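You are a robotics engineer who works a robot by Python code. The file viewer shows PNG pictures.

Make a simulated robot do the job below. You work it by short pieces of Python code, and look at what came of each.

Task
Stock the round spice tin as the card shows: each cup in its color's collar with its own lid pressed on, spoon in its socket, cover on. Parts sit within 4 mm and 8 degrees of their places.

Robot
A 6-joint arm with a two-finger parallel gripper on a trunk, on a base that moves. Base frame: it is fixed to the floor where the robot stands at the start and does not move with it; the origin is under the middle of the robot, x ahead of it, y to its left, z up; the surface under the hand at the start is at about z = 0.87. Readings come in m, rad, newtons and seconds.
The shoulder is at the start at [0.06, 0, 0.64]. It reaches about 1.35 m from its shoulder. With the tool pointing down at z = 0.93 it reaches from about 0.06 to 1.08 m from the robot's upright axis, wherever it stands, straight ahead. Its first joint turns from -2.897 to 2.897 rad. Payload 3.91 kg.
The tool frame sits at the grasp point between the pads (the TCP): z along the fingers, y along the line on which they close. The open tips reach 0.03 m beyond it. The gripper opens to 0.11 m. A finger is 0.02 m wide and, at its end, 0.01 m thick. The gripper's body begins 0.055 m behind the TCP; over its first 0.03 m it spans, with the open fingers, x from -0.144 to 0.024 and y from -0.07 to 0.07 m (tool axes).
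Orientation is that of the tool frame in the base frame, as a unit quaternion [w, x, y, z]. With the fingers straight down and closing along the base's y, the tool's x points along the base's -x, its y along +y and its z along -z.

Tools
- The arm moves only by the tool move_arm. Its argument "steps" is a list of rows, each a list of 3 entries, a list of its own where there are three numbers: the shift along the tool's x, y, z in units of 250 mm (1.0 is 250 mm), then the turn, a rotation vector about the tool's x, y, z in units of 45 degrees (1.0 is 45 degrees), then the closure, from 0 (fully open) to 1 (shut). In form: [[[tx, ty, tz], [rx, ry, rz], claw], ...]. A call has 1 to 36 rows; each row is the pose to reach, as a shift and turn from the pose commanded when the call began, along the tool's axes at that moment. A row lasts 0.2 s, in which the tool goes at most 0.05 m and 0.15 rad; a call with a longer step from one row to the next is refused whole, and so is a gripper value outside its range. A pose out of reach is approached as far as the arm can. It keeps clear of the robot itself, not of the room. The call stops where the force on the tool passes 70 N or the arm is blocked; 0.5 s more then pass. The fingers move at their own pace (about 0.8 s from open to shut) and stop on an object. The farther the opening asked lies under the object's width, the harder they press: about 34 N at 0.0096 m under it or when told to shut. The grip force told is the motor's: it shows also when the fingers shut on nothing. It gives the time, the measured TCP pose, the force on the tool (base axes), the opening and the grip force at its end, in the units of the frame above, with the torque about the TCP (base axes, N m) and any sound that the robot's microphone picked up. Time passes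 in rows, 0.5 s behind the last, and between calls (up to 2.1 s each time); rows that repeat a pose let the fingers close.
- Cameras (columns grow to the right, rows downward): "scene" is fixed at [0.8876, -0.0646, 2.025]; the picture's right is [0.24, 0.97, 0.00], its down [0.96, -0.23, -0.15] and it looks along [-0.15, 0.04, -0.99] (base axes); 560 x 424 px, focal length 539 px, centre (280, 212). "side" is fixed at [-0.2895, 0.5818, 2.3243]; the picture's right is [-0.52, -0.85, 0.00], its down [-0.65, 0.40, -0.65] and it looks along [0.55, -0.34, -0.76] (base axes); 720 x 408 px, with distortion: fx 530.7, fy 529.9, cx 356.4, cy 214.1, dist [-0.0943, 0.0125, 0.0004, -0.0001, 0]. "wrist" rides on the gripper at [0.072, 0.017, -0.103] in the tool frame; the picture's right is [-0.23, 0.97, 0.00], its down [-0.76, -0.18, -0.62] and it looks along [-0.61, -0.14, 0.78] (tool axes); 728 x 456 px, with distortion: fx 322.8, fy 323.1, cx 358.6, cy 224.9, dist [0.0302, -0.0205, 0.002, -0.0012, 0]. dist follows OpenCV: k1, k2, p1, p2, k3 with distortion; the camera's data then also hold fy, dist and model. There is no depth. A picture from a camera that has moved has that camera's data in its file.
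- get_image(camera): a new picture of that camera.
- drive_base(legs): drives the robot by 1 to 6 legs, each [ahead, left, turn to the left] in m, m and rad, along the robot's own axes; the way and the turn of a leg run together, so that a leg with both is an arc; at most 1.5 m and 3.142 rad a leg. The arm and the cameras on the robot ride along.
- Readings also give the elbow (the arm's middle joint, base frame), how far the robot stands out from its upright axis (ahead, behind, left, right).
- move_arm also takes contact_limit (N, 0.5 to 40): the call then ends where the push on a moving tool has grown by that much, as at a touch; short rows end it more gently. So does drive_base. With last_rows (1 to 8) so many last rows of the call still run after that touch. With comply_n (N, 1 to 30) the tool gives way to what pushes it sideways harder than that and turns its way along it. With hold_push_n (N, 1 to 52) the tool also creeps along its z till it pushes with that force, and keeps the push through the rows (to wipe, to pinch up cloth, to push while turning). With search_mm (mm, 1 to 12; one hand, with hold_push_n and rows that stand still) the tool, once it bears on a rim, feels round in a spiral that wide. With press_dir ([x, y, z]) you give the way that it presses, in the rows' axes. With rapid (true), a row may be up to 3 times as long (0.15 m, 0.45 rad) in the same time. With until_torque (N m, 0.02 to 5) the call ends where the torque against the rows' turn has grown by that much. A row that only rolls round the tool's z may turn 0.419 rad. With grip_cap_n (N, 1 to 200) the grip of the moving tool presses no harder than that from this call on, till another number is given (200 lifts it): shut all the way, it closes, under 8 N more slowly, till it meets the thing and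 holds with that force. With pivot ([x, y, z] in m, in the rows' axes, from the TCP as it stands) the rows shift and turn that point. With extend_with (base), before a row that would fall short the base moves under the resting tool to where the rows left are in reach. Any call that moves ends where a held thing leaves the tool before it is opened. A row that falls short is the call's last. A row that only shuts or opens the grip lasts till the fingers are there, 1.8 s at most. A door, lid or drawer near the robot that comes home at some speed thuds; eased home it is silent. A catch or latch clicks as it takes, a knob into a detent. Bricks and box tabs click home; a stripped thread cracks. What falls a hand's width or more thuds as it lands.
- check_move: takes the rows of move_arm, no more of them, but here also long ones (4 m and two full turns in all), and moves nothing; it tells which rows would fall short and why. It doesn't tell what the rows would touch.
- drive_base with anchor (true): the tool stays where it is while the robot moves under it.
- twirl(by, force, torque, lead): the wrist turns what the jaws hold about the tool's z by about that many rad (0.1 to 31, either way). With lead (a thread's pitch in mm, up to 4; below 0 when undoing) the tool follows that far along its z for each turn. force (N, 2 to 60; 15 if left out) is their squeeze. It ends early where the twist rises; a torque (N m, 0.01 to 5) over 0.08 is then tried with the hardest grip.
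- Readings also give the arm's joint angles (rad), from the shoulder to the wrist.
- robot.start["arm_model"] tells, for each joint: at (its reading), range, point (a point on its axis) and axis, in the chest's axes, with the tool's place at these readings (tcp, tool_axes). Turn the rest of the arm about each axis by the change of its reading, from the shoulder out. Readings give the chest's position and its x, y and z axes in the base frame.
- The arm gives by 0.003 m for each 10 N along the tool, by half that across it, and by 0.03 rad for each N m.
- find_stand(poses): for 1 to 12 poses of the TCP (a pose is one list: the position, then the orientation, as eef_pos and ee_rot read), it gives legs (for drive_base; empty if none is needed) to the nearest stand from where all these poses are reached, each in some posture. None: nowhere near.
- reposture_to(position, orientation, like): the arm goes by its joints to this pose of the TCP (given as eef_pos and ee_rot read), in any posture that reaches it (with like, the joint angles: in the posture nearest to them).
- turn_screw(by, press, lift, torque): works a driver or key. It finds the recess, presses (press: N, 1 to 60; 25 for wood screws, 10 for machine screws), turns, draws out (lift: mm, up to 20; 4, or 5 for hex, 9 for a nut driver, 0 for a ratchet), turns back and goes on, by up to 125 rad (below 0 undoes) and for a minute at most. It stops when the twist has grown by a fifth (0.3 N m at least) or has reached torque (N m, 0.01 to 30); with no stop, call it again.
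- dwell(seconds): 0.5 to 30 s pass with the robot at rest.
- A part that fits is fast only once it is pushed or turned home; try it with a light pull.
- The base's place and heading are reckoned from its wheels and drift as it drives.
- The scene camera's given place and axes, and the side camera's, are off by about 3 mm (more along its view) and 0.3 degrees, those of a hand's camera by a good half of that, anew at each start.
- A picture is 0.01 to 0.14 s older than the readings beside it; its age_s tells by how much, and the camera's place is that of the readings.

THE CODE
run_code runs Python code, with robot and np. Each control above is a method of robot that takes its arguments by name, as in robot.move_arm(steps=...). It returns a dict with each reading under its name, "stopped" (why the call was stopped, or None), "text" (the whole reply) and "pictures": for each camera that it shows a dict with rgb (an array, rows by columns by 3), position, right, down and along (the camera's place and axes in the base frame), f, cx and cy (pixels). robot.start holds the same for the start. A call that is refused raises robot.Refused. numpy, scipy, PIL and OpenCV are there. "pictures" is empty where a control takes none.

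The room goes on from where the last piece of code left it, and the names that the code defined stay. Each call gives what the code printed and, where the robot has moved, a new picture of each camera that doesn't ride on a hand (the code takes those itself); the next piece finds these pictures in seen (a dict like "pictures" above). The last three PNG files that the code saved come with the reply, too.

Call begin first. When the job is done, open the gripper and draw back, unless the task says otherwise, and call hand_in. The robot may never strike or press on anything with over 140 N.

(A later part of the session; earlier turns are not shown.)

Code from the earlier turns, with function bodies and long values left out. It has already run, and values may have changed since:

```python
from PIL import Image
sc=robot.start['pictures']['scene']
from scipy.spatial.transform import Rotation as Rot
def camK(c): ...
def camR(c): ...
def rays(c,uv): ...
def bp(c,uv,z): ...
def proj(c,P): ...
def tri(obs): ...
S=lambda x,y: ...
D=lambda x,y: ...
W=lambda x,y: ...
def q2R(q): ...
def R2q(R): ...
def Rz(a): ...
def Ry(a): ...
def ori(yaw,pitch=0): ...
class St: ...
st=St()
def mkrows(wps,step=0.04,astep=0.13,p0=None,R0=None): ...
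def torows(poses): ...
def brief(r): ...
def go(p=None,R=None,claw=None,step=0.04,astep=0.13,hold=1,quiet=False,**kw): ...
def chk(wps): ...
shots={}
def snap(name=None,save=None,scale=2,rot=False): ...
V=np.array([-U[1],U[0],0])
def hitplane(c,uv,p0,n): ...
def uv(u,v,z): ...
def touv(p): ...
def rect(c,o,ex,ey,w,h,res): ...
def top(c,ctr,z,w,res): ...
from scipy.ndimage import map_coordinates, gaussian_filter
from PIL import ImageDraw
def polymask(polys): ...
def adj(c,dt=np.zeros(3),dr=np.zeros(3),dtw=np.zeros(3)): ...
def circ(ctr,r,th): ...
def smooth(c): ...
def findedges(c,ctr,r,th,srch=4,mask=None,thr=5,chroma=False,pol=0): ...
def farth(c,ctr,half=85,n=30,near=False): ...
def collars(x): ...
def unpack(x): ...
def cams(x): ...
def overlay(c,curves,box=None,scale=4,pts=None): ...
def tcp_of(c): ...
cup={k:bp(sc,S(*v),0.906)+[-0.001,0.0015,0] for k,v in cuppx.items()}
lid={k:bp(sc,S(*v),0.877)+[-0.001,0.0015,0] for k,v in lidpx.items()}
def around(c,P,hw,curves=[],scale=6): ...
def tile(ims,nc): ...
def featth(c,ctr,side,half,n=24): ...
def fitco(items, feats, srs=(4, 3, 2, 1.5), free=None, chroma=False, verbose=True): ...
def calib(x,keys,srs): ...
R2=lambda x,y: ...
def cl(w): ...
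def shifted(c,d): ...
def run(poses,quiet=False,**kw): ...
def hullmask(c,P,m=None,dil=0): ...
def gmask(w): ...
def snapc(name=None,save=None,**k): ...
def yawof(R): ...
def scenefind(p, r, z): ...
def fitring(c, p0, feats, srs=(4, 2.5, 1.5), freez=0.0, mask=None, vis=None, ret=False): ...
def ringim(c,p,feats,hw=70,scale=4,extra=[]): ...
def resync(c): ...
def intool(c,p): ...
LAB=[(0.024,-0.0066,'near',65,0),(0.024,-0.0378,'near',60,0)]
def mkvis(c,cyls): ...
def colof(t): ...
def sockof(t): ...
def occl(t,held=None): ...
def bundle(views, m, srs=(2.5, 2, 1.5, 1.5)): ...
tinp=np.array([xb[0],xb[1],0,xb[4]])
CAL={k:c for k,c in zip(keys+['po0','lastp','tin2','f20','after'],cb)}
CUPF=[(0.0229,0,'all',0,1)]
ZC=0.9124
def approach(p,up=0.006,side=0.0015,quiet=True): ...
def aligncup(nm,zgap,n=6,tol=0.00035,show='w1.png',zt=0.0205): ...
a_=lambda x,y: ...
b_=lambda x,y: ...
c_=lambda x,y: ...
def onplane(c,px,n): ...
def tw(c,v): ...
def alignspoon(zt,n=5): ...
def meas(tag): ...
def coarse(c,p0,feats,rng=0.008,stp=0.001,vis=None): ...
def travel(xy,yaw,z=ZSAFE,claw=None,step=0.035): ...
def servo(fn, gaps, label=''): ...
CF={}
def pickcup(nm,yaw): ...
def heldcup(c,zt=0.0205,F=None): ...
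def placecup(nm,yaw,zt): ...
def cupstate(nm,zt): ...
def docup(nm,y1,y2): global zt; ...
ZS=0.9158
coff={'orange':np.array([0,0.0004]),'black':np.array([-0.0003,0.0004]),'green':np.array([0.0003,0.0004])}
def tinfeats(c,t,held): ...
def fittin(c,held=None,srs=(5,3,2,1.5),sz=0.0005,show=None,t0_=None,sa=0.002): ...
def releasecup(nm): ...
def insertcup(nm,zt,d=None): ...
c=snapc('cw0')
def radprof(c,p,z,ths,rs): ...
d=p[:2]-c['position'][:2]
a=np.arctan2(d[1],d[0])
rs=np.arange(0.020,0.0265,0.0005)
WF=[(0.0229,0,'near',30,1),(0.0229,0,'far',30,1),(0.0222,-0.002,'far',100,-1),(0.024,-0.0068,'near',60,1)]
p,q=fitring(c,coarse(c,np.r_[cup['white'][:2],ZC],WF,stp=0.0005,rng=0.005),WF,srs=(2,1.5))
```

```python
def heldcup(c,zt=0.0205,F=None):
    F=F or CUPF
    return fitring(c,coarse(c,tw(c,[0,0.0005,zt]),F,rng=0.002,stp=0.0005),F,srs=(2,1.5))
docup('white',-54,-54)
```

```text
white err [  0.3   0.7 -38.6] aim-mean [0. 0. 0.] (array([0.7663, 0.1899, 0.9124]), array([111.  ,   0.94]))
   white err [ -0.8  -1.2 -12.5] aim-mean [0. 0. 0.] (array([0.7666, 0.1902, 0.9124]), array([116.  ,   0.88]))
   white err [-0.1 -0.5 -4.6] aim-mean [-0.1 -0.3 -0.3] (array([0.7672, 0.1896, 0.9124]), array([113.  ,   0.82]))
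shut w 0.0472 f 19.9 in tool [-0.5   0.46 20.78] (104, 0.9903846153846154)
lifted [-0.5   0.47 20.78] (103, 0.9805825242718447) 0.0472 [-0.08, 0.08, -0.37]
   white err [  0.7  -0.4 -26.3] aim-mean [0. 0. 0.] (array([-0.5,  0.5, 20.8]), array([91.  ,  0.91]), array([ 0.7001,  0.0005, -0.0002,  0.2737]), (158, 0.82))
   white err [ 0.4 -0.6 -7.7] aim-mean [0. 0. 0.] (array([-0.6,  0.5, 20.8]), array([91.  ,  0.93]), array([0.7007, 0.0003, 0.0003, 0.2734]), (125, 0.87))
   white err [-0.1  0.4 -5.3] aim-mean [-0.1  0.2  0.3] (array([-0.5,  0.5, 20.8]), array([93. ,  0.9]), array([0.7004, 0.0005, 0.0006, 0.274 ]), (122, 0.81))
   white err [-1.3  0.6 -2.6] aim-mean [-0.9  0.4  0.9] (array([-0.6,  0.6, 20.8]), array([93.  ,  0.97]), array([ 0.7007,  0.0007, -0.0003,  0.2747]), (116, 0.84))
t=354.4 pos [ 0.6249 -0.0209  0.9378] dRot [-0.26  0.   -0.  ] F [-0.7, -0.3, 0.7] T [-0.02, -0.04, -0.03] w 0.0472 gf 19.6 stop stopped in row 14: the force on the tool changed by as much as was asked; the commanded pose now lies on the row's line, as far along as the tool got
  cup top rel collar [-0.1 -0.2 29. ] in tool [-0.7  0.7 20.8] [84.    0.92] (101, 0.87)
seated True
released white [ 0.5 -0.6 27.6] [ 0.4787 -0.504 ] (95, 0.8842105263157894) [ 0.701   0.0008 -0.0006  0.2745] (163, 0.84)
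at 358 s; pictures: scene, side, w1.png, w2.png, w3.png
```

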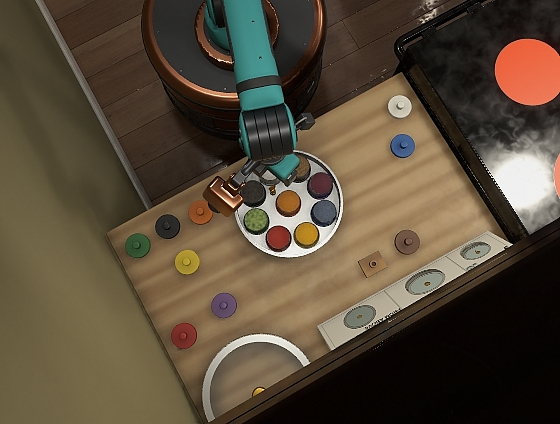

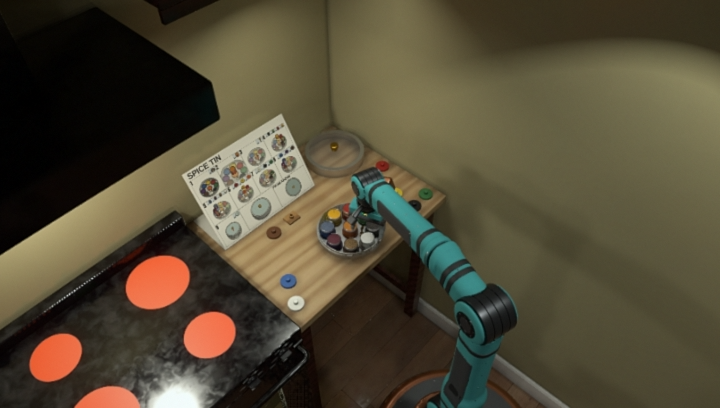

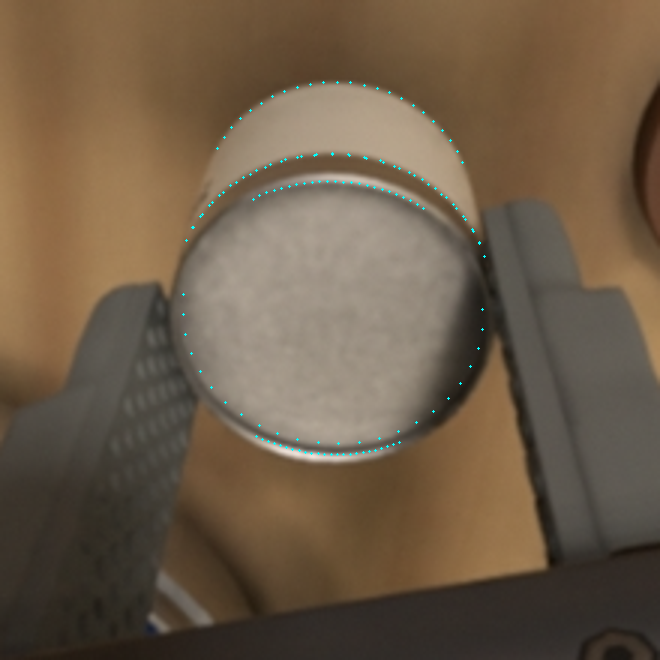

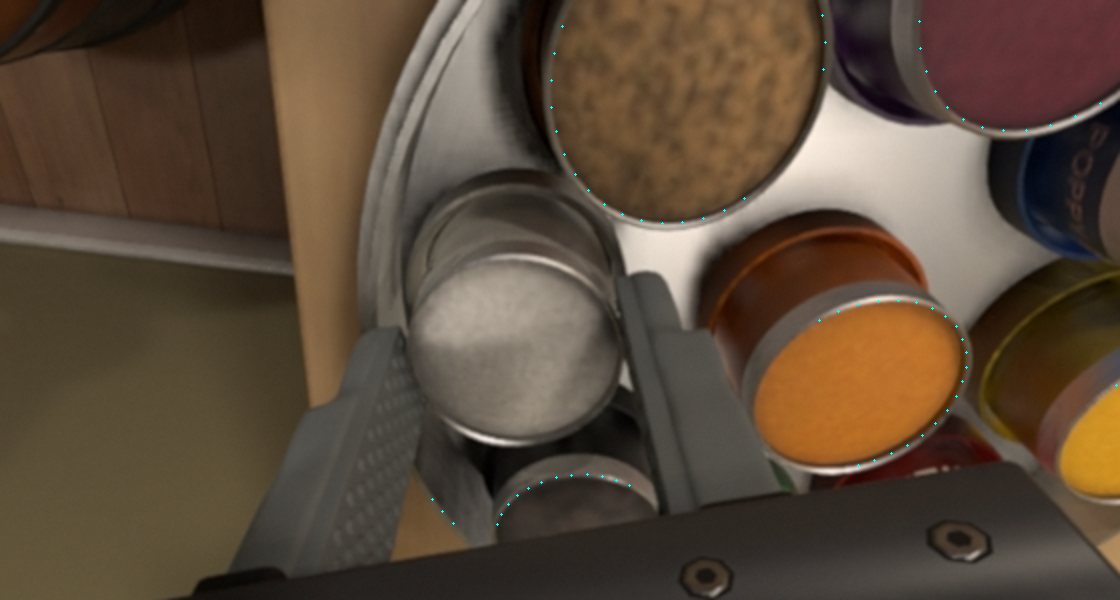

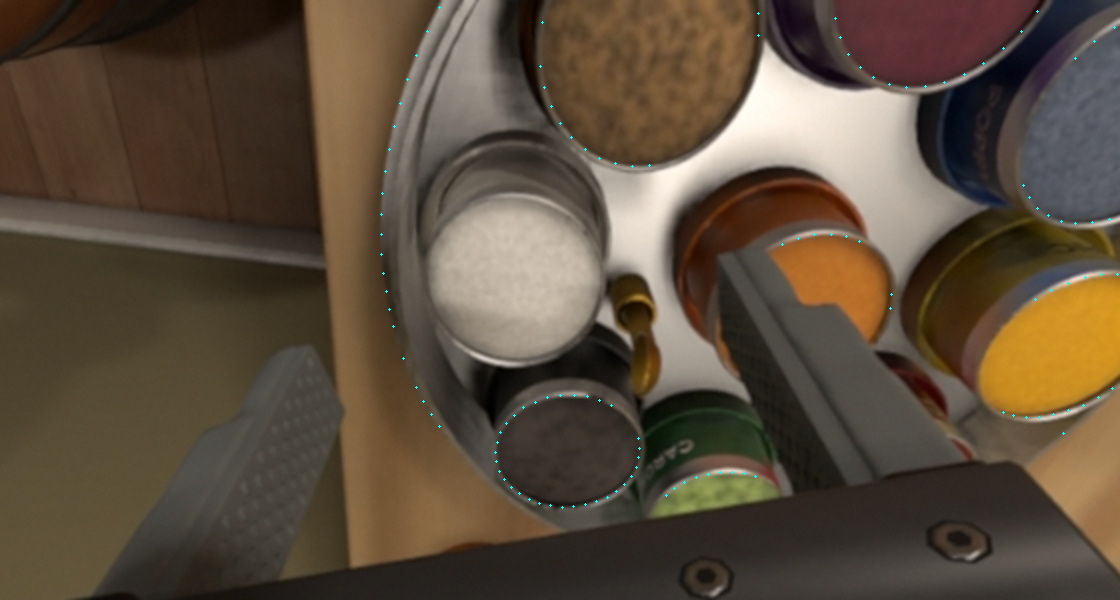

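```python
travel([0.66,0.0],-75,z=1.12,claw=cl(0.03))
Rp=Rot.from_rotvec(-V*np.radians(58)).as_matrix()@ori(-75)
chk([([0.76,0.02,1.30],Rp)])
go([0.76,0.02,1.30],Rp,hold=2)
c=robot.get_image(camera='scene')['pictures']['scene']; tp=np.array(st.last['eef_pos']); Rm=q2R(st.last['ee_rot'])
res_=0.0004
im=Image.fromarray(rect(c,tp+Rm@np.array([-0.2,0.017,-0.32]),Rm[:,0],Rm[:,2],0.36,0.38,res_)); dr=ImageDraw.Draw(im)
for xx in np.arange(-0.2,0.161,0.02):
    for zz in np.arange(-0.32,0.061,0.02):
        a,b=(xx+0.2)/res_,(zz+0.32)/res_; dr.ellipse([a-1.5,b-1.5,a+1.5,b+1.5],fill='red' if abs(xx)<1e-6 or abs(zz)<1e-6 else 'yellow')
im.save('w1.png')
```

```text
every row is in reach
t=362.7 pos [0.7616 0.0209 1.3022] dRot [-0.21  0.26 -0.04] F [0.7, -0.3, 1.4] T [-0.02, -0.03, 0.04] w 0.03 gf 0.1 stop None
at 363 s; pictures: scene, side, w1.png
```

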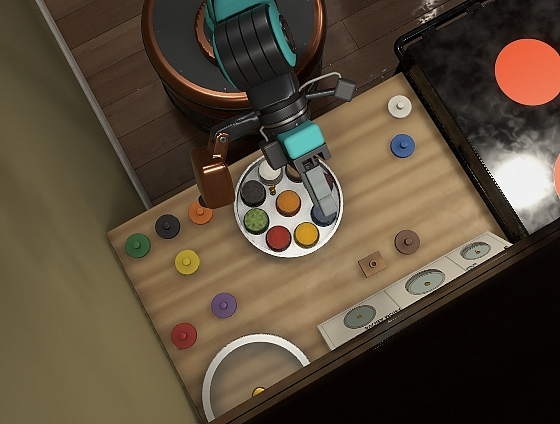

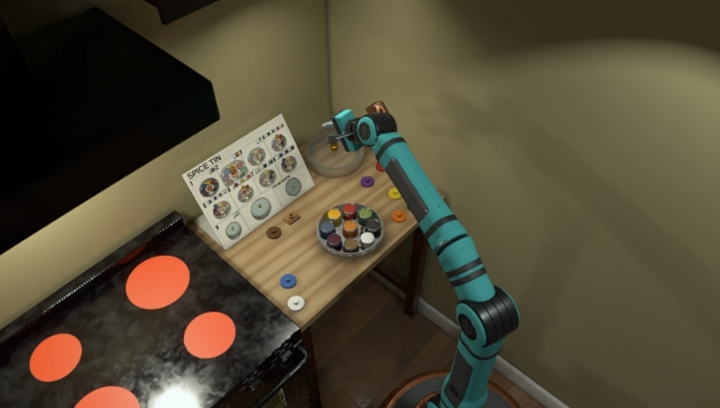

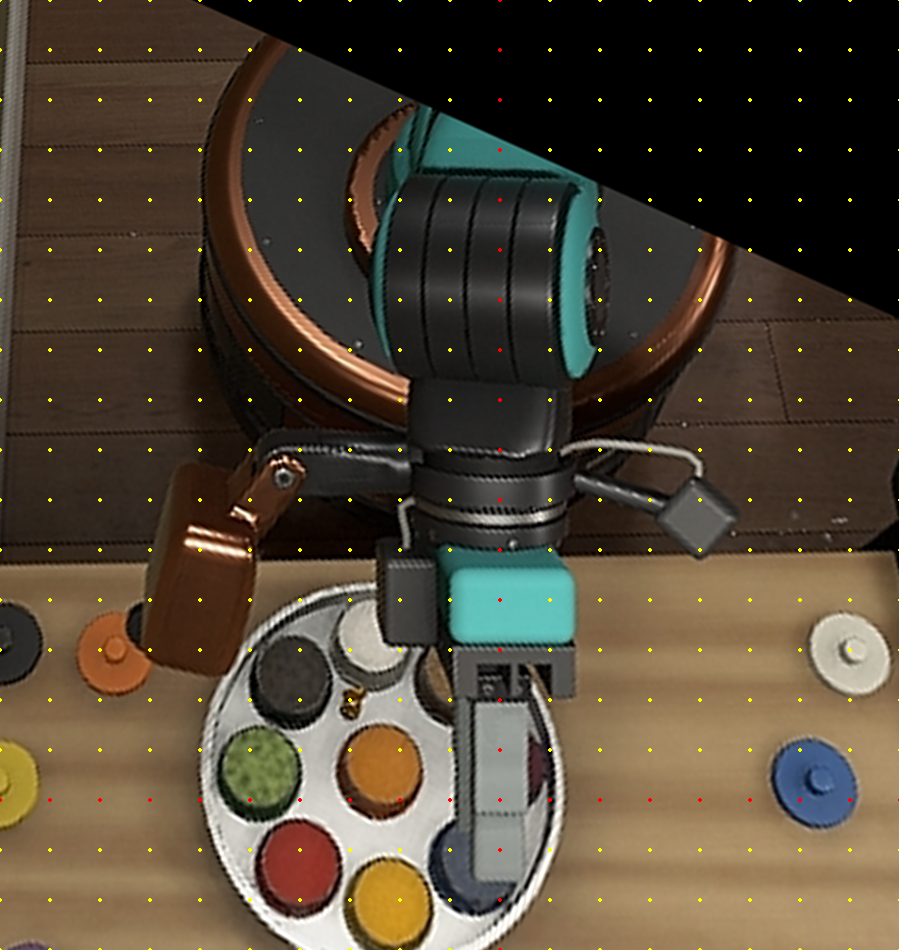

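```python
go([0.76,-0.05,1.12],ori(-75),quiet=True)
travel(lid['purple'],60,z=1.05,claw=cl(0.04))
go(np.r_[st.p[:2],0.96],step=0.025,hold=2,quiet=True); a=snapc('lp0')
go(np.r_[st.p[:2],0.93],step=0.015,hold=2,quiet=True); b=snapc('lp1')
go(np.r_[st.p[:2],0.96],step=0.015,hold=0,quiet=True)
go(uv(0.80,-0.385,0.98),ori(105,-10),step=0.02,hold=2,quiet=True); c=snapc('lp2','w2.png')
lf=[[0.0260,0.8812,'far',100,0],[0.0262,0.8715,'near',70,0],[0.0079,0.8813,'near',60,1],[0.0074,0.8929,'near',60,-1],[0.0258,0.8812,'near',60,-1]]
xy,FL_=fitco([(lid['purple'],[a,b,c]),(lid['orange'],[CAL[k] for k in ['cal3','tin1','tin0','tin2']]),(lid['yellow'],[CAL[k] for k in ['cal3','tin1','tin0','tin2','cal7']])],lf,srs=(4,3,2,1.5),free=0.001)
tile([around(cc,np.r_[xy[0],0.88],72,[(circ(np.r_[xy[0],f[1]],f[0],featth(cc,xy[0],g[2],g[3])),'cyan') for f,g in zip(FL_,lf)],5) for cc in (a,b)],2).save('w1.png')
```

```text
fit n 1351 med 0.18 inl 0.91 xy [[0.8776, -0.1822], [0.6725, -0.1878], [0.7711, -0.239]] F [[0.026, 0.8797], [0.0263, 0.8701], [0.0079, 0.8798], [0.007, 0.8909], [0.0256, 0.8791]]
at 376 s; pictures: scene, side, w2.png, w1.png
```

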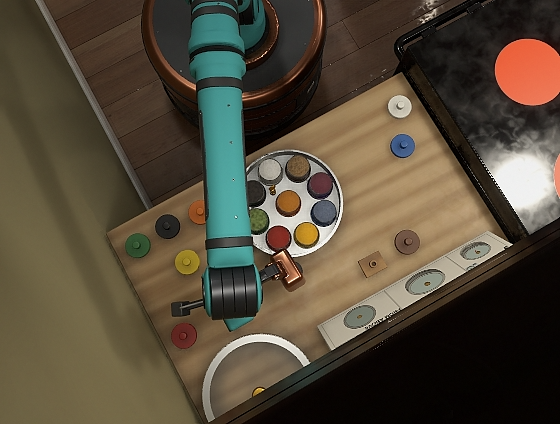

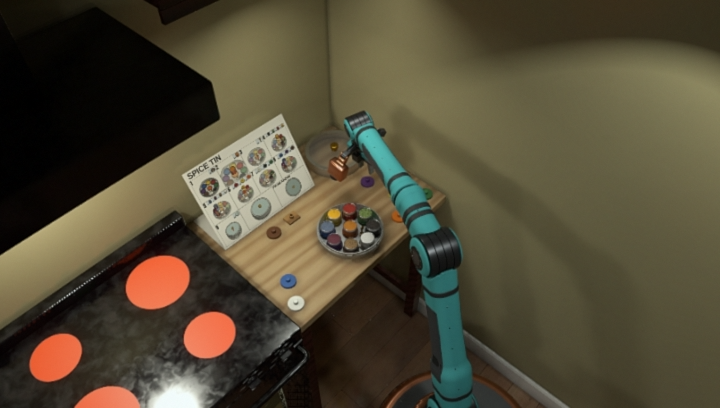

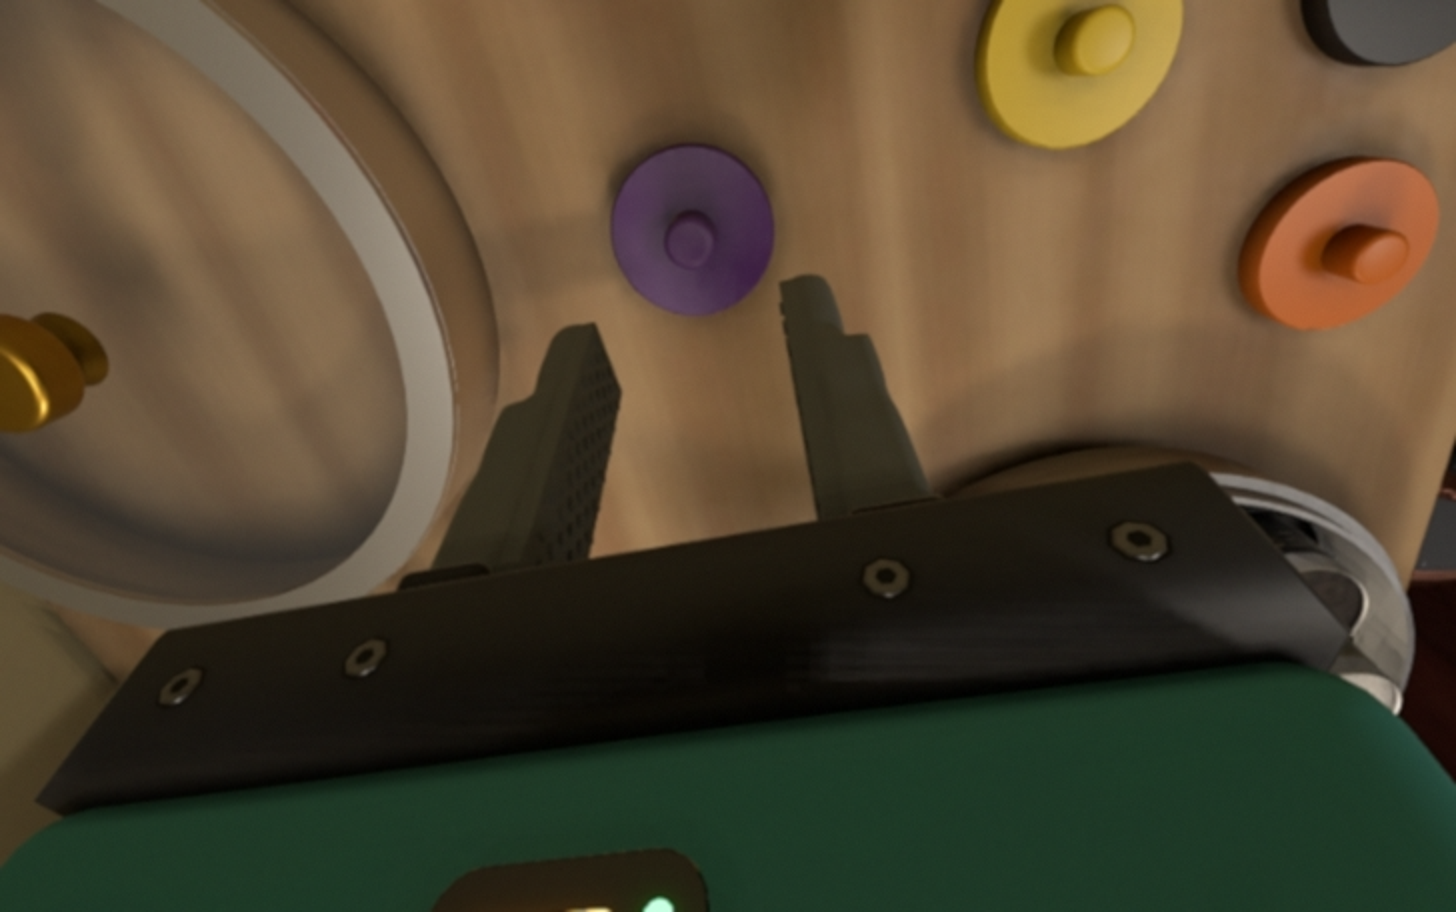

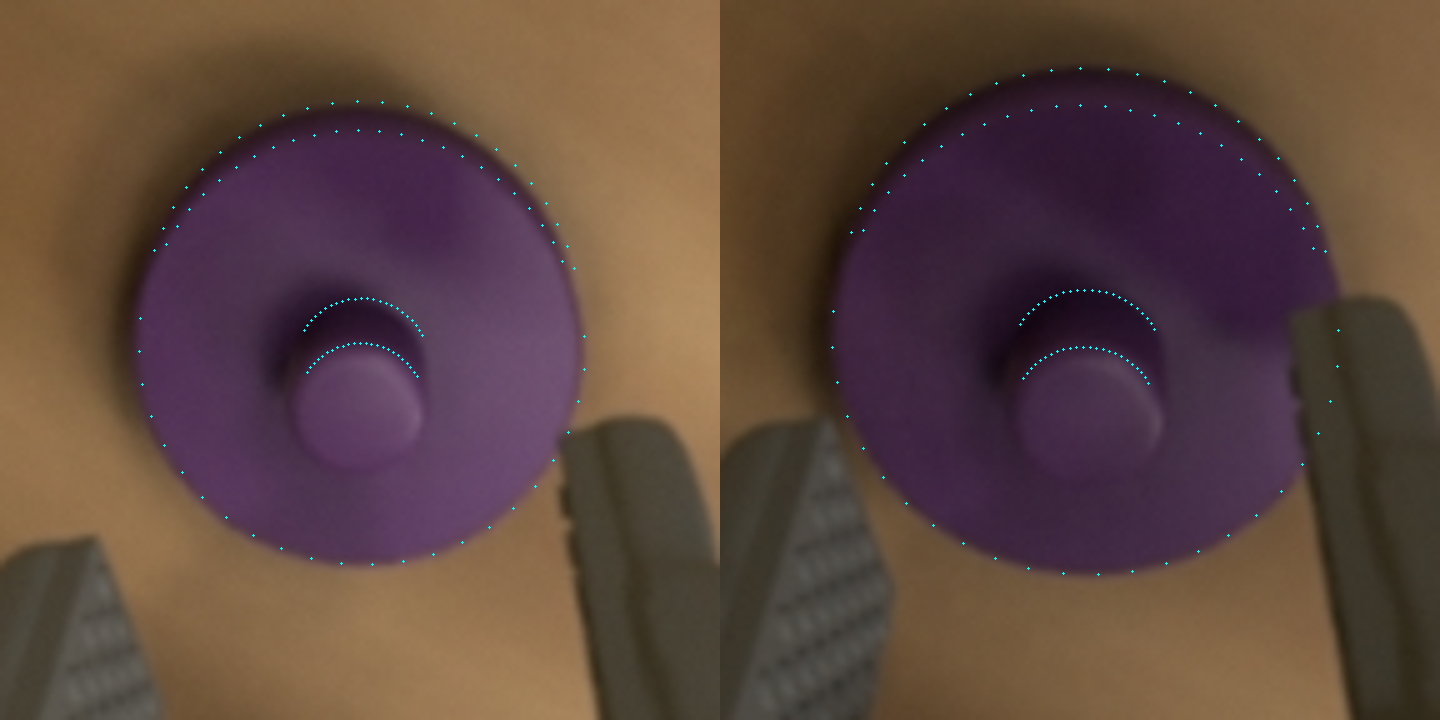

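```python
for px in [(1250,402),(1450,540)]: print(touv(bp(CAL['tin0'],R2(*px),0.8705)))
for px in [(1200,411),(1450,463)]: print(touv(bp(CAL['tin2'],R2(*px),0.8705)))
for px in [(150,312),(290,1100),(398,1236)]: print(touv(bp(sc,S(*px),0.8705)))
for px in [(309,940),(500,1315),(690,1690)]: print('scene edge',touv(bp(sc,(30+px[0]/4-.5,px[1]/4-.5),0.8705)))
ZL=0.8798; TIP=0.0298
LIDF=[(0.026,0,'far',100,0),(0.0262,-0.0093,'near',75,0)]
for k in lid: lid[k]=np.r_[lid[k][:2],ZL]
Rt=ori(105,-22)
GT=np.array([-0.003,0.0005,TIP-0.0035])   # tool point that goes on the knob's axis
def tiltgrip(p,R): return np.r_[p[:2],0.8877]-R@GT
tp=tiltgrip(lid['red'],Rt)
def clear(tp,R):
    pts={'cam':[0.095,0.02,-0.113],'cable':[0.083,0.02,-0.14],'body':[0.026,0.06,-0.042],'tip+':[0.01,0,TIP],'tip-':[-0.01,0,TIP],'cop1':[-0.144,0.035,-0.055],'cop2':[-0.144,-0.035,-0.055],'cop3':[-0.11,0,-0.05],'wrist':[0.062,0,-0.2]}
    for k,v in pts.items(): print(k,touv(tp+R@np.array(v)))
clear(tp,Rt); chk([(tp+[0,0,0.06],Rt),(tp,Rt)])
```

```text
[ 0.825  -0.5568  0.8705]
[ 0.6896 -0.5451  0.8705]
[ 0.8441 -0.5767  0.8705]
[ 0.6741 -0.5607  0.8705]
[ 0.425  -0.4325  0.8705]
[ 0.8939 -0.5708  0.8705]
[ 0.9924 -0.5499  0.8705]
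scene edge [ 0.5495 -0.555   0.8705]
scene edge [ 0.7757 -0.553   0.8705]
scene edge [ 0.9901 -0.5515  0.8705]
cam [ 0.7971 -0.5416  1.0536]
cable [ 0.7971 -0.5204  1.0741]
body [ 0.757  -0.5044  0.9619]
tip+ [ 0.817  -0.5162  0.8893]
tip- [ 0.817  -0.4977  0.8818]
cop1 [ 0.7814 -0.3418  0.9103]
cop2 [ 0.8514 -0.3415  0.9103]
cop3 [ 0.8166 -0.3751  0.9184]
wrist [ 0.8169 -0.4783  1.1219]
every row is in reach
at 376 s; pictures: scene, side
```

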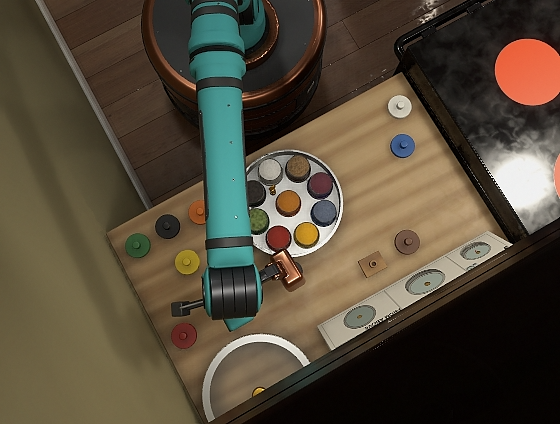

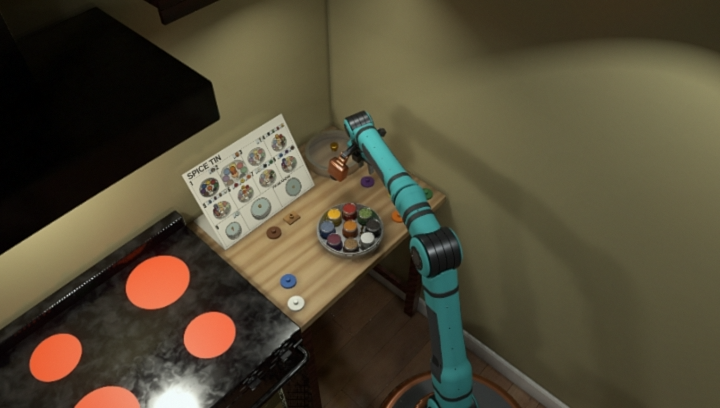

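```python
Rt=ori(105,-24); tp=tiltgrip(lid['red'],Rt)
resync(shots['lp2'])
go(tp+[0,0,0.06]+0.04*V,Rt,claw=cl(0.032),step=0.02,hold=1,quiet=True)
r=go(tp+[0,0,0.04],step=0.005,hold=1,contact_limit=5)
c=snapc('lr0','w2.png')
p,q=fitring(c,coarse(c,lid['red'],LIDF),LIDF,srs=(2.5,1.5)); print(p,q,touv(p))
ringim(c,p,LIDF,90,5).save('w1.png')
```

```text
t=379.7 pos [ 0.9163 -0.2684  0.9543] dRot [-0.06  0.21  0.07] F [0.1, 0.1, 0.3] T [0.03, 0.03, -0.02] w 0.0316 gf 0.1 stop None
[ 0.9191 -0.2764  0.8798] (33, 0.9090909090909091) [ 0.818  -0.502   0.8798]
at 380 s; pictures: scene, side, w2.png, w1.png
```

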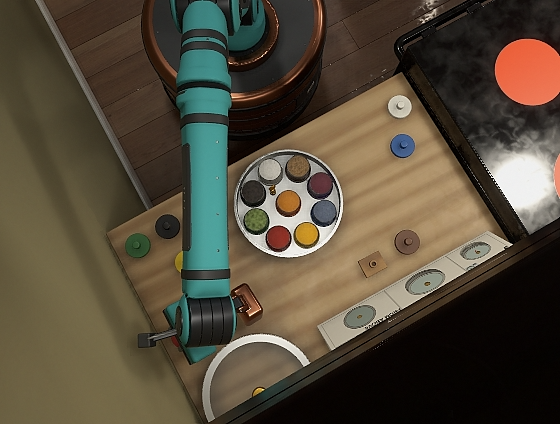

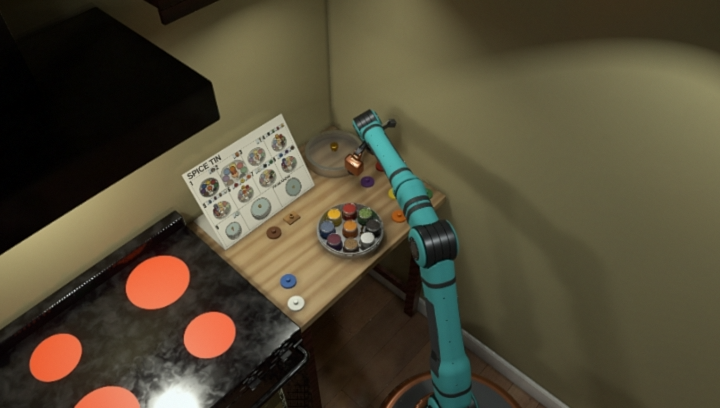

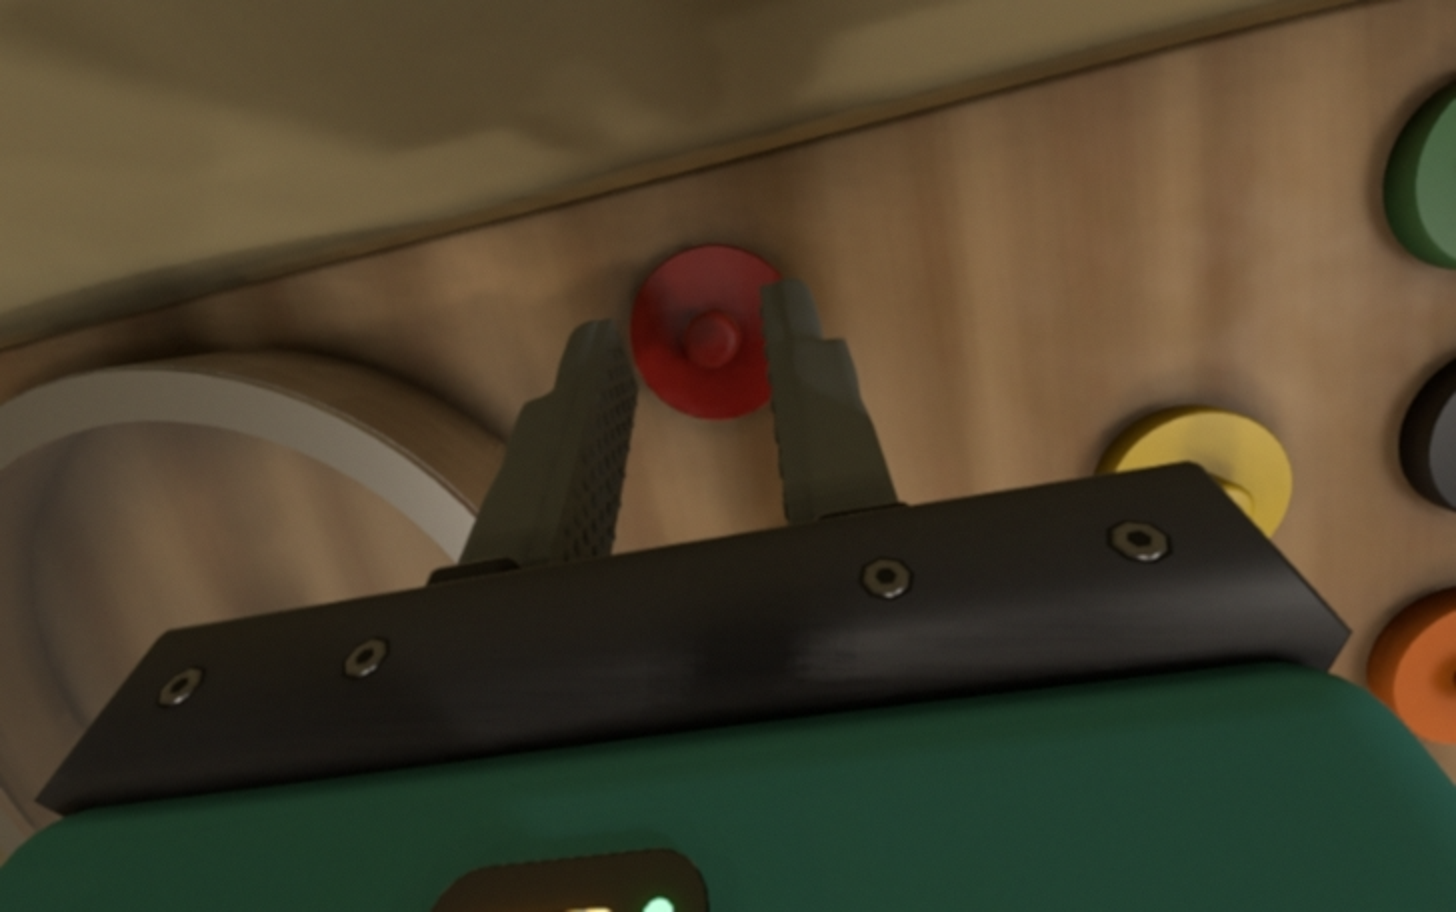

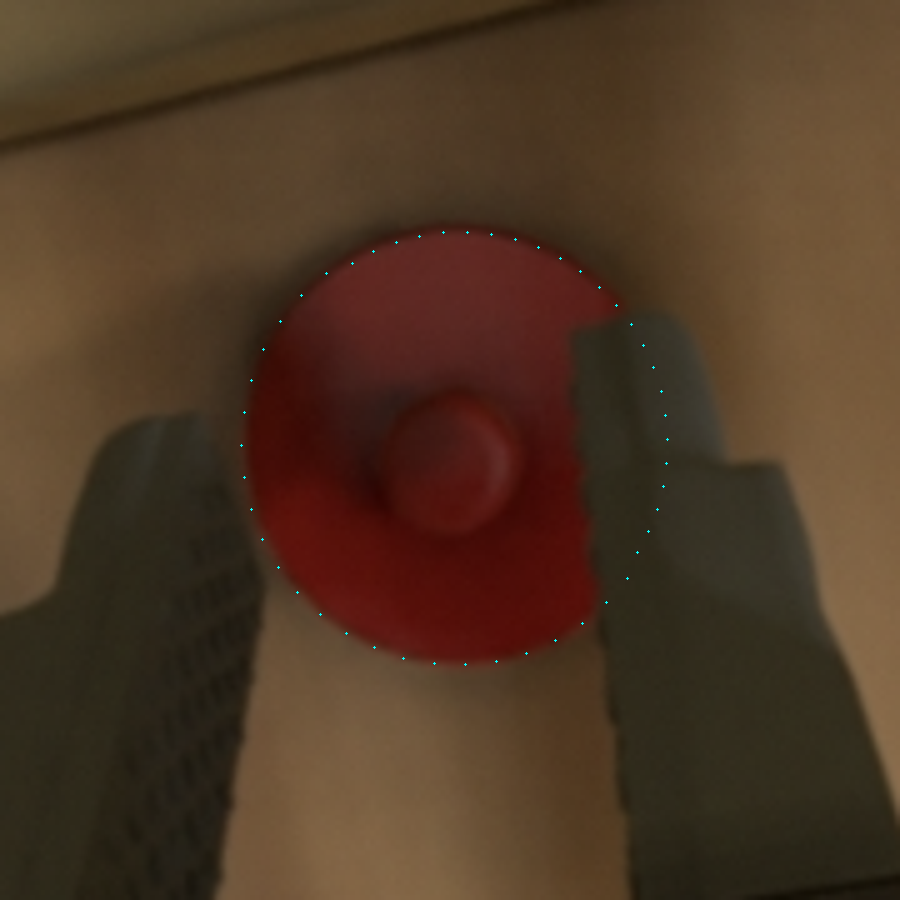

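```python
def lidfn(nm,target):
    def fn(c):
        p,q=fitring(c,coarse(c,lid[nm],LIDF,rng=0.006),LIDF,srs=(2.5,1.5))
        if q[1]<0.55 or q[0]<18: ringim(c,p,LIDF,120).save('err.png'); raise RuntimeError('poor lid fit %s'%(q,))
        lid[nm]=p; return target(p)-tcp_of(c)[0],(np.round(p,4),np.round(q,2))
    return fn
def fetchfromwall(nm,spot,yaw2):
    servo(lidfn(nm,lambda p:tiltgrip(p,Rt)),[0.018,0.006,0.0],nm)
    go(claw=cl(0.023),hold=0,quiet=True)
    r=go(claw=1,hold=4,grip_cap_n=20); assert abs(r['grip_width']-0.0155)<0.002
    z0=st.p[2]; off=np.r_[(st.p-tiltgrip(lid[nm],Rt))]
    go(st.p+[0,0,0.012]+0.004*V,step=0.006,hold=1,quiet=True)
    c=snapc('lift',None); around(c,lid[nm]+[0,0,0.012],90,[],4).save('w1.png')
    go(st.p+[0,0,0.035]+0.012*V,step=0.015,hold=0,quiet=True)
    R2_=ori(yaw2,-24); tp=tiltgrip(spot,R2_)+off
    go(st.p+0.06*V+[0,0,0.02],step=0.02,hold=0,quiet=True)
    go(tp+[0,0,0.067],R2_,step=0.02,hold=0,quiet=True)
    go(tp+[0,0,0.008],step=0.02,hold=1,quiet=True)
    r=go(tp-[0,0,0.006],step=0.0015,hold=0,contact_limit=2.5)
    print('height vs pick',st.p[2]-z0)
    go(claw=cl(0.032),hold=3,quiet=True)
    go(st.p+[0,0,0.05],step=0.012,hold=1,quiet=True)
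    c=snapc('down'); p,q=fitring(c,coarse(c,np.r_[spot[:2],ZL],LIDF),LIDF,srs=(2.5,1.5)); lid[nm]=p; print(p,q); ringim(c,p,LIDF,90,4).save('w2.png'); resync(c)
clear(tiltgrip(uv(0.74,-0.35,0),ori(50,-24)),ori(50,-24))
fetchfromwall('red',uv(0.74,-0.35,0),50)
```

```text
cam [ 0.7019 -0.353   1.0548]
cable [ 0.7198 -0.3404  1.0746]
body [ 0.7068 -0.3006  0.9619]
tip+ [ 0.7294 -0.3581  0.8898]
tip- [ 0.7444 -0.3475  0.8817]
cop1 [ 0.8524 -0.2285  0.9046]
cop2 [ 0.8927 -0.2857  0.9046]
cop3 [ 0.8455 -0.2762  0.9139]
wrist [ 0.767  -0.3316  1.1209]
   red err [  1.1   0.1 -41.6] aim-mean [0. 0. 0.] (array([ 0.9191, -0.2764,  0.8798]), array([33.  ,  0.91]))
   red err [ -0.1   1.2 -16.8] aim-mean [0. 0. 0.] (array([ 0.919 , -0.2772,  0.8798]), array([29.  ,  0.66]))
   red err [-1.3 -0.2 -5. ] aim-mean [-0.7 -0.1  0.5] (array([ 0.919 , -0.2759,  0.8798]), array([31.  ,  0.58]))
t=384.1 pos [ 0.9181 -0.2704  0.913 ] dRot [0.19 0.16 0.09] F [0.4, 0.5, 0.9] T [0.01, -0.01, -0.03] w 0.0144 gf 18.5 stop None
t=393.7 pos [ 0.8079 -0.1441  0.9127] dRot [-0.03  0.07  0.08] F [-0.6, 0.0, 2.1] T [-0.02, 0.02, 0.03] w 0.0144 gf 18.1 stop stopped in row 8: the force on the tool changed by as much as was asked; the commanded pose now lies on the row's line, as far along as the tool got
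height vs pick -0.00042158113983548073
[ 0.8039 -0.1487  0.8798] (40, 0.8)
at 397 s; pictures: scene, side, w1.png, w2.png
```

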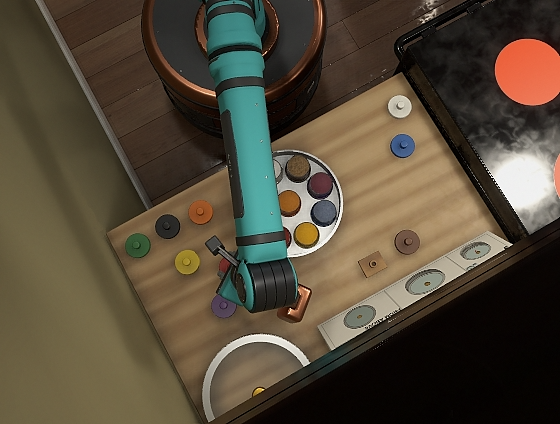

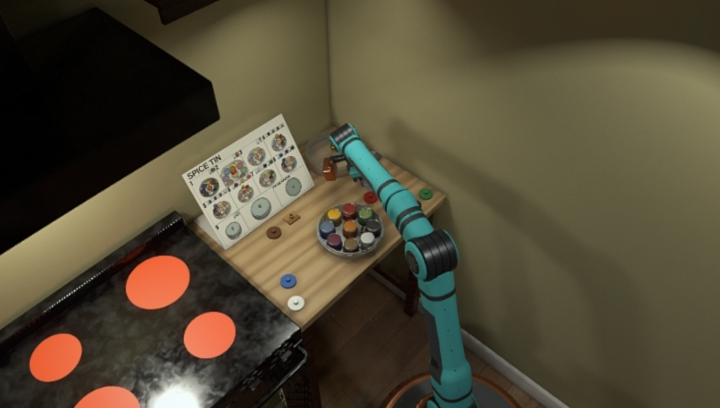

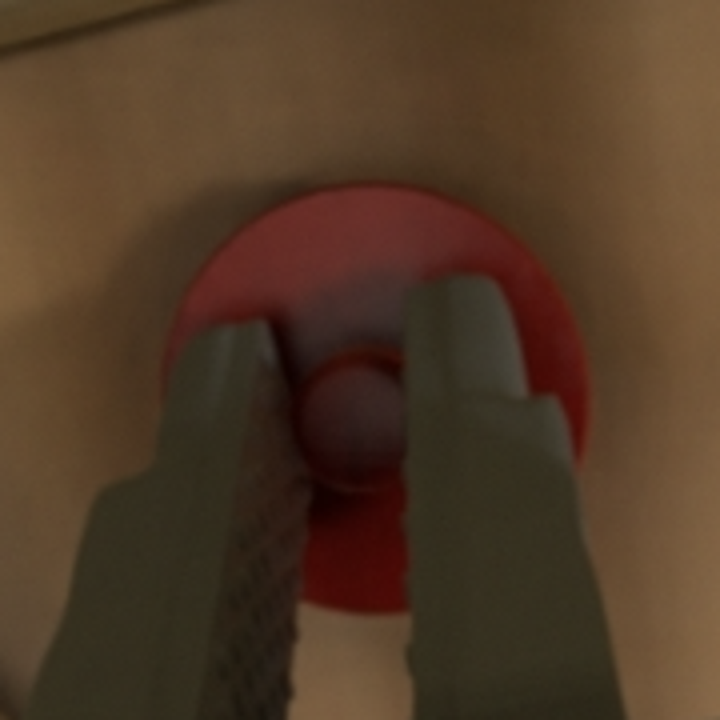

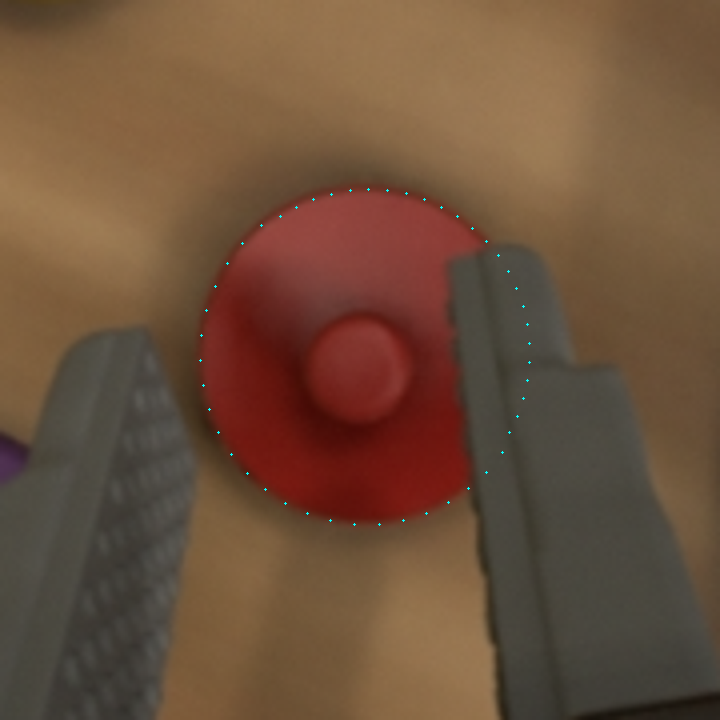

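```python
ZLG=ZL+0.0012+TIP
def picklid(nm,yaw,z=1.0):
    travel(lid[nm],yaw,z=z,claw=cl(0.034)); go(np.r_[st.p[:2],0.95],step=0.025,hold=2,quiet=True)
    servo(lidfn(nm,lambda p:np.r_[p[:2],ZLG]+st.R@np.array([0,-0.0005,0])),[0.02,0.008,0.0],nm)
    go(claw=cl(0.023),hold=0,quiet=True)
    r=go(claw=1,hold=4,grip_cap_n=25); assert abs(r['grip_width']-0.015)<0.002
    c=snapc(); p,q=fitring(c,lid[nm],LIDF,srs=(3,2,1.5)); v=intool(c,p); print('shut: in tool',np.round(v*1000,2),q)
    v[2]=0.5*(v[2]+ZLG-ZL)
    vs=[]
    for dz in (0.015,0.02):
        r=go(st.p+[0,0,dz],step=0.008,hold=1,quiet=True)
        c=snapc('held'); ph,q=fitring(c,tw(c,v),LIDF,srs=(3,2,1.5)); vs.append(intool(c,ph)); print('lifted',np.round(vs[-1]*1000,2),q,r['grip_width'])
    ringim(c,ph,LIDF+[(0.0256,-0.0005,'near',60,0)],90,4).save('w1.png')
    return np.mean(vs,0)
go(st.p+[0,0,0.03],quiet=True,hold=0); go(np.r_[lid['red'][:2],1.0],ori(60),quiet=True)
vl=picklid('red',60)
```

```text
red err [ -3.2   0.7 -41. ] aim-mean [0. 0. 0.] (array([ 0.8026, -0.1497,  0.8798]), array([49. ,  0.9]))
   red err [  1.6  -0.3 -21.5] aim-mean [0. 0. 0.] (array([ 0.8036, -0.1498,  0.8798]), array([45.  ,  0.98]))
   red err [ 0.3 -0.7 -6.4] aim-mean [ 0.1 -0.3  0.8] (array([ 0.804 , -0.1496,  0.8798]), array([39.,  1.]))
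t=405.2 pos [ 0.8033 -0.1481  0.9114] dRot [ 0.21 -0.14 -0.16] F [-0.3, 0.3, 1.5] T [-0.01, 0.01, 0.05] w 0.0144 gf 20.2 stop None
shut: in tool [ 0.32  0.33 31.41] (36, 0.9444444444444444)
lifted [ 0.28  0.24 31.2 ] (35, 0.8571428571428571) 0.0144
lifted [ 0.23  0.31 31.2 ] (36, 0.9444444444444444) 0.0144
at 407 s; pictures: scene, side, w1.png
```

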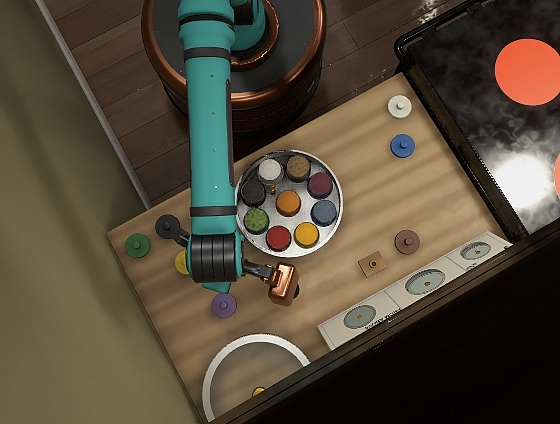

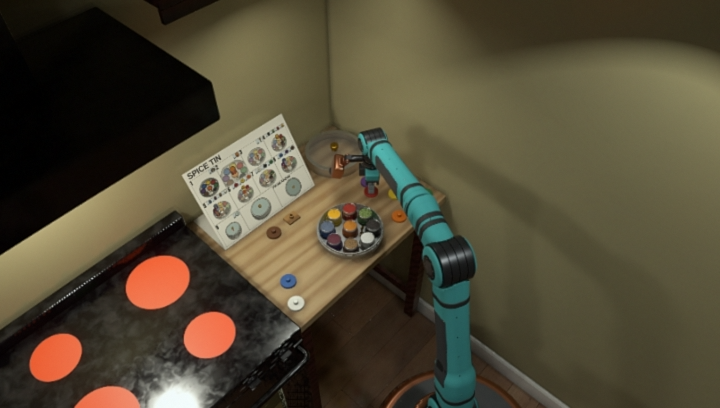

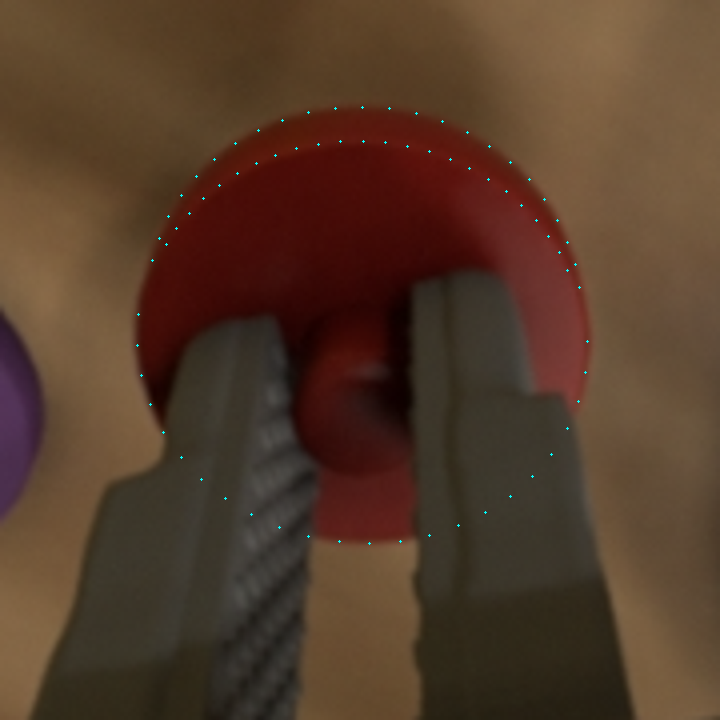

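```python
HL=0.0093; tinp[3]=0.2755
def lidtarget(c,nm,vl,show='w2.png'):
    pl=tw(c,vl); held=(pl,0.028,pl[2]-HL-0.001,pl[2]+0.002)
    t,qt=fittin(c,held,show=show); pc=np.r_[colof(t)[nm][:2]+coff[nm],ZS+t[2]]
    vis=mkvis(c,occl(t,held)); own=None
    try:
        F=[(0.0229,0,'near',100,1)] if nm!='white' else [WF[0],WF[3]]
        po,q=fitring(c,pc,F,srs=(2,1.5),vis=lambda P:vis(P,nm))
        if q[0]>8: own=(np.round((po-pc)[:2]*1000,1),np.round(q,2))
    except Exception as ex: pass
    return pl,pc,t,qt,own
def alignlid(nm,yaw,vl):
    travel(colof(tinp)[nm],yaw,z=1.0,step=0.03); go(np.r_[st.p[:2],0.985],step=0.02,hold=2,quiet=True)
    def fn(c):
        pl,pc,t,qt,own=lidtarget(c,nm,vl)
        if qt[1]<0.5: raise RuntimeError('poor fit %s'%(qt,))
        return pc+[0,0,HL]-pl,(t,qt,own)
    return servo(fn,[0.015,0.010,0.006,0.003],nm)
def lidstate(nm,vl,tag=''):
    c=snapc('ls'); pl,pc,t,qt,own=lidtarget(c,nm,vl)
    ph,q=fitring(c,pl,LIDF+[(0.0256,-0.0005,'near',60,0)],srs=(2,1.5))
    print('  ',tag,'lid top rel cup top',np.round((pl-pc)*1000,1),'slip',np.round((intool(c,ph)-vl)*1000,1),np.round(q,2),qt)
    return pl-pc
m=alignlid('red',60,vl)
r=go(st.p-[0,0,0.014],step=0.001,hold=0,contact_limit=3); print(r['text'])
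d=lidstate('red',vl)
```

```text
red err [  1.4  -0.  -32.7] aim-mean [0. 0. 0.] (array([0.7   , 0.0012, 0.0004, 0.2739]), (180, 0.88), (array([ 0.1, -0.2]), array([16.,  1.])))
   red err [ -1.3   0.1 -14.3] aim-mean [0. 0. 0.] (array([0.7008, 0.0012, 0.0002, 0.2751]), (143, 0.86), None)
   red err [-0.7  0.5 -9.8] aim-mean [-0.3  0.3  0.1] (array([ 0.7005,  0.0011, -0.    ,  0.2764]), (139, 0.83), None)
   red err [-0.4  0.5 -6.8] aim-mean [-0.3  0.4 -0.6] (array([0.7012, 0.0009, 0.0002, 0.2762]), (134, 0.83), None)
t=415.5 pos [ 0.7697 -0.0375  0.9514] dRot [ 0.06 -0.1  -0.16] F [0.8, 0.0, 1.6] T [0.0, 0.04, 0.02] w 0.0144 gf 20.5 stop stopped in row 12: the force on the tool changed by as much as was asked; the commanded pose now lies on the row's line, as far along as the tool got
time_s: 415.5
eef_pos: [0.7697, -0.0375, 0.9514]
ee_rot: [0.001, -0.499, 0.867, 0.0]
force: [0.8, 0.0, 1.6]
wrist_torque: [0.0, 0.04, 0.02]
grip_width: 0.0144
grip_force: 20.5
joint angles: [0.054, 0.192, 0.0, 1.562, 0.002, 1.381, -1.098]
elbow: [0.2193, -0.0084, 1.2138]
joints allow a turn about the tool's z of: [4.014, -1.92]
robot x, y, heading: [-0.0002, 0.0012, -0.003]
stands out: [0.884, 0.305, 0.305, 0.305]
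chest position: [0.063, 0.0, 0.6394]
chest axes: [[1.0, -0.0001, -0.0038], [0.0001, 1.0, 0.0002], [0.0038, -0.0002, 1.0]]
stopped in row 12: the force on the tool changed by as much as was asked; the commanded pose now lies on the row's line, as far along as the tool got
    lid top rel cup top [0.3 0.4 2.9] slip [ 0.5  0.5 -0. ] [38.    0.74] (115, 0.83)
at 415 s; pictures: scene, side, w2.png
```

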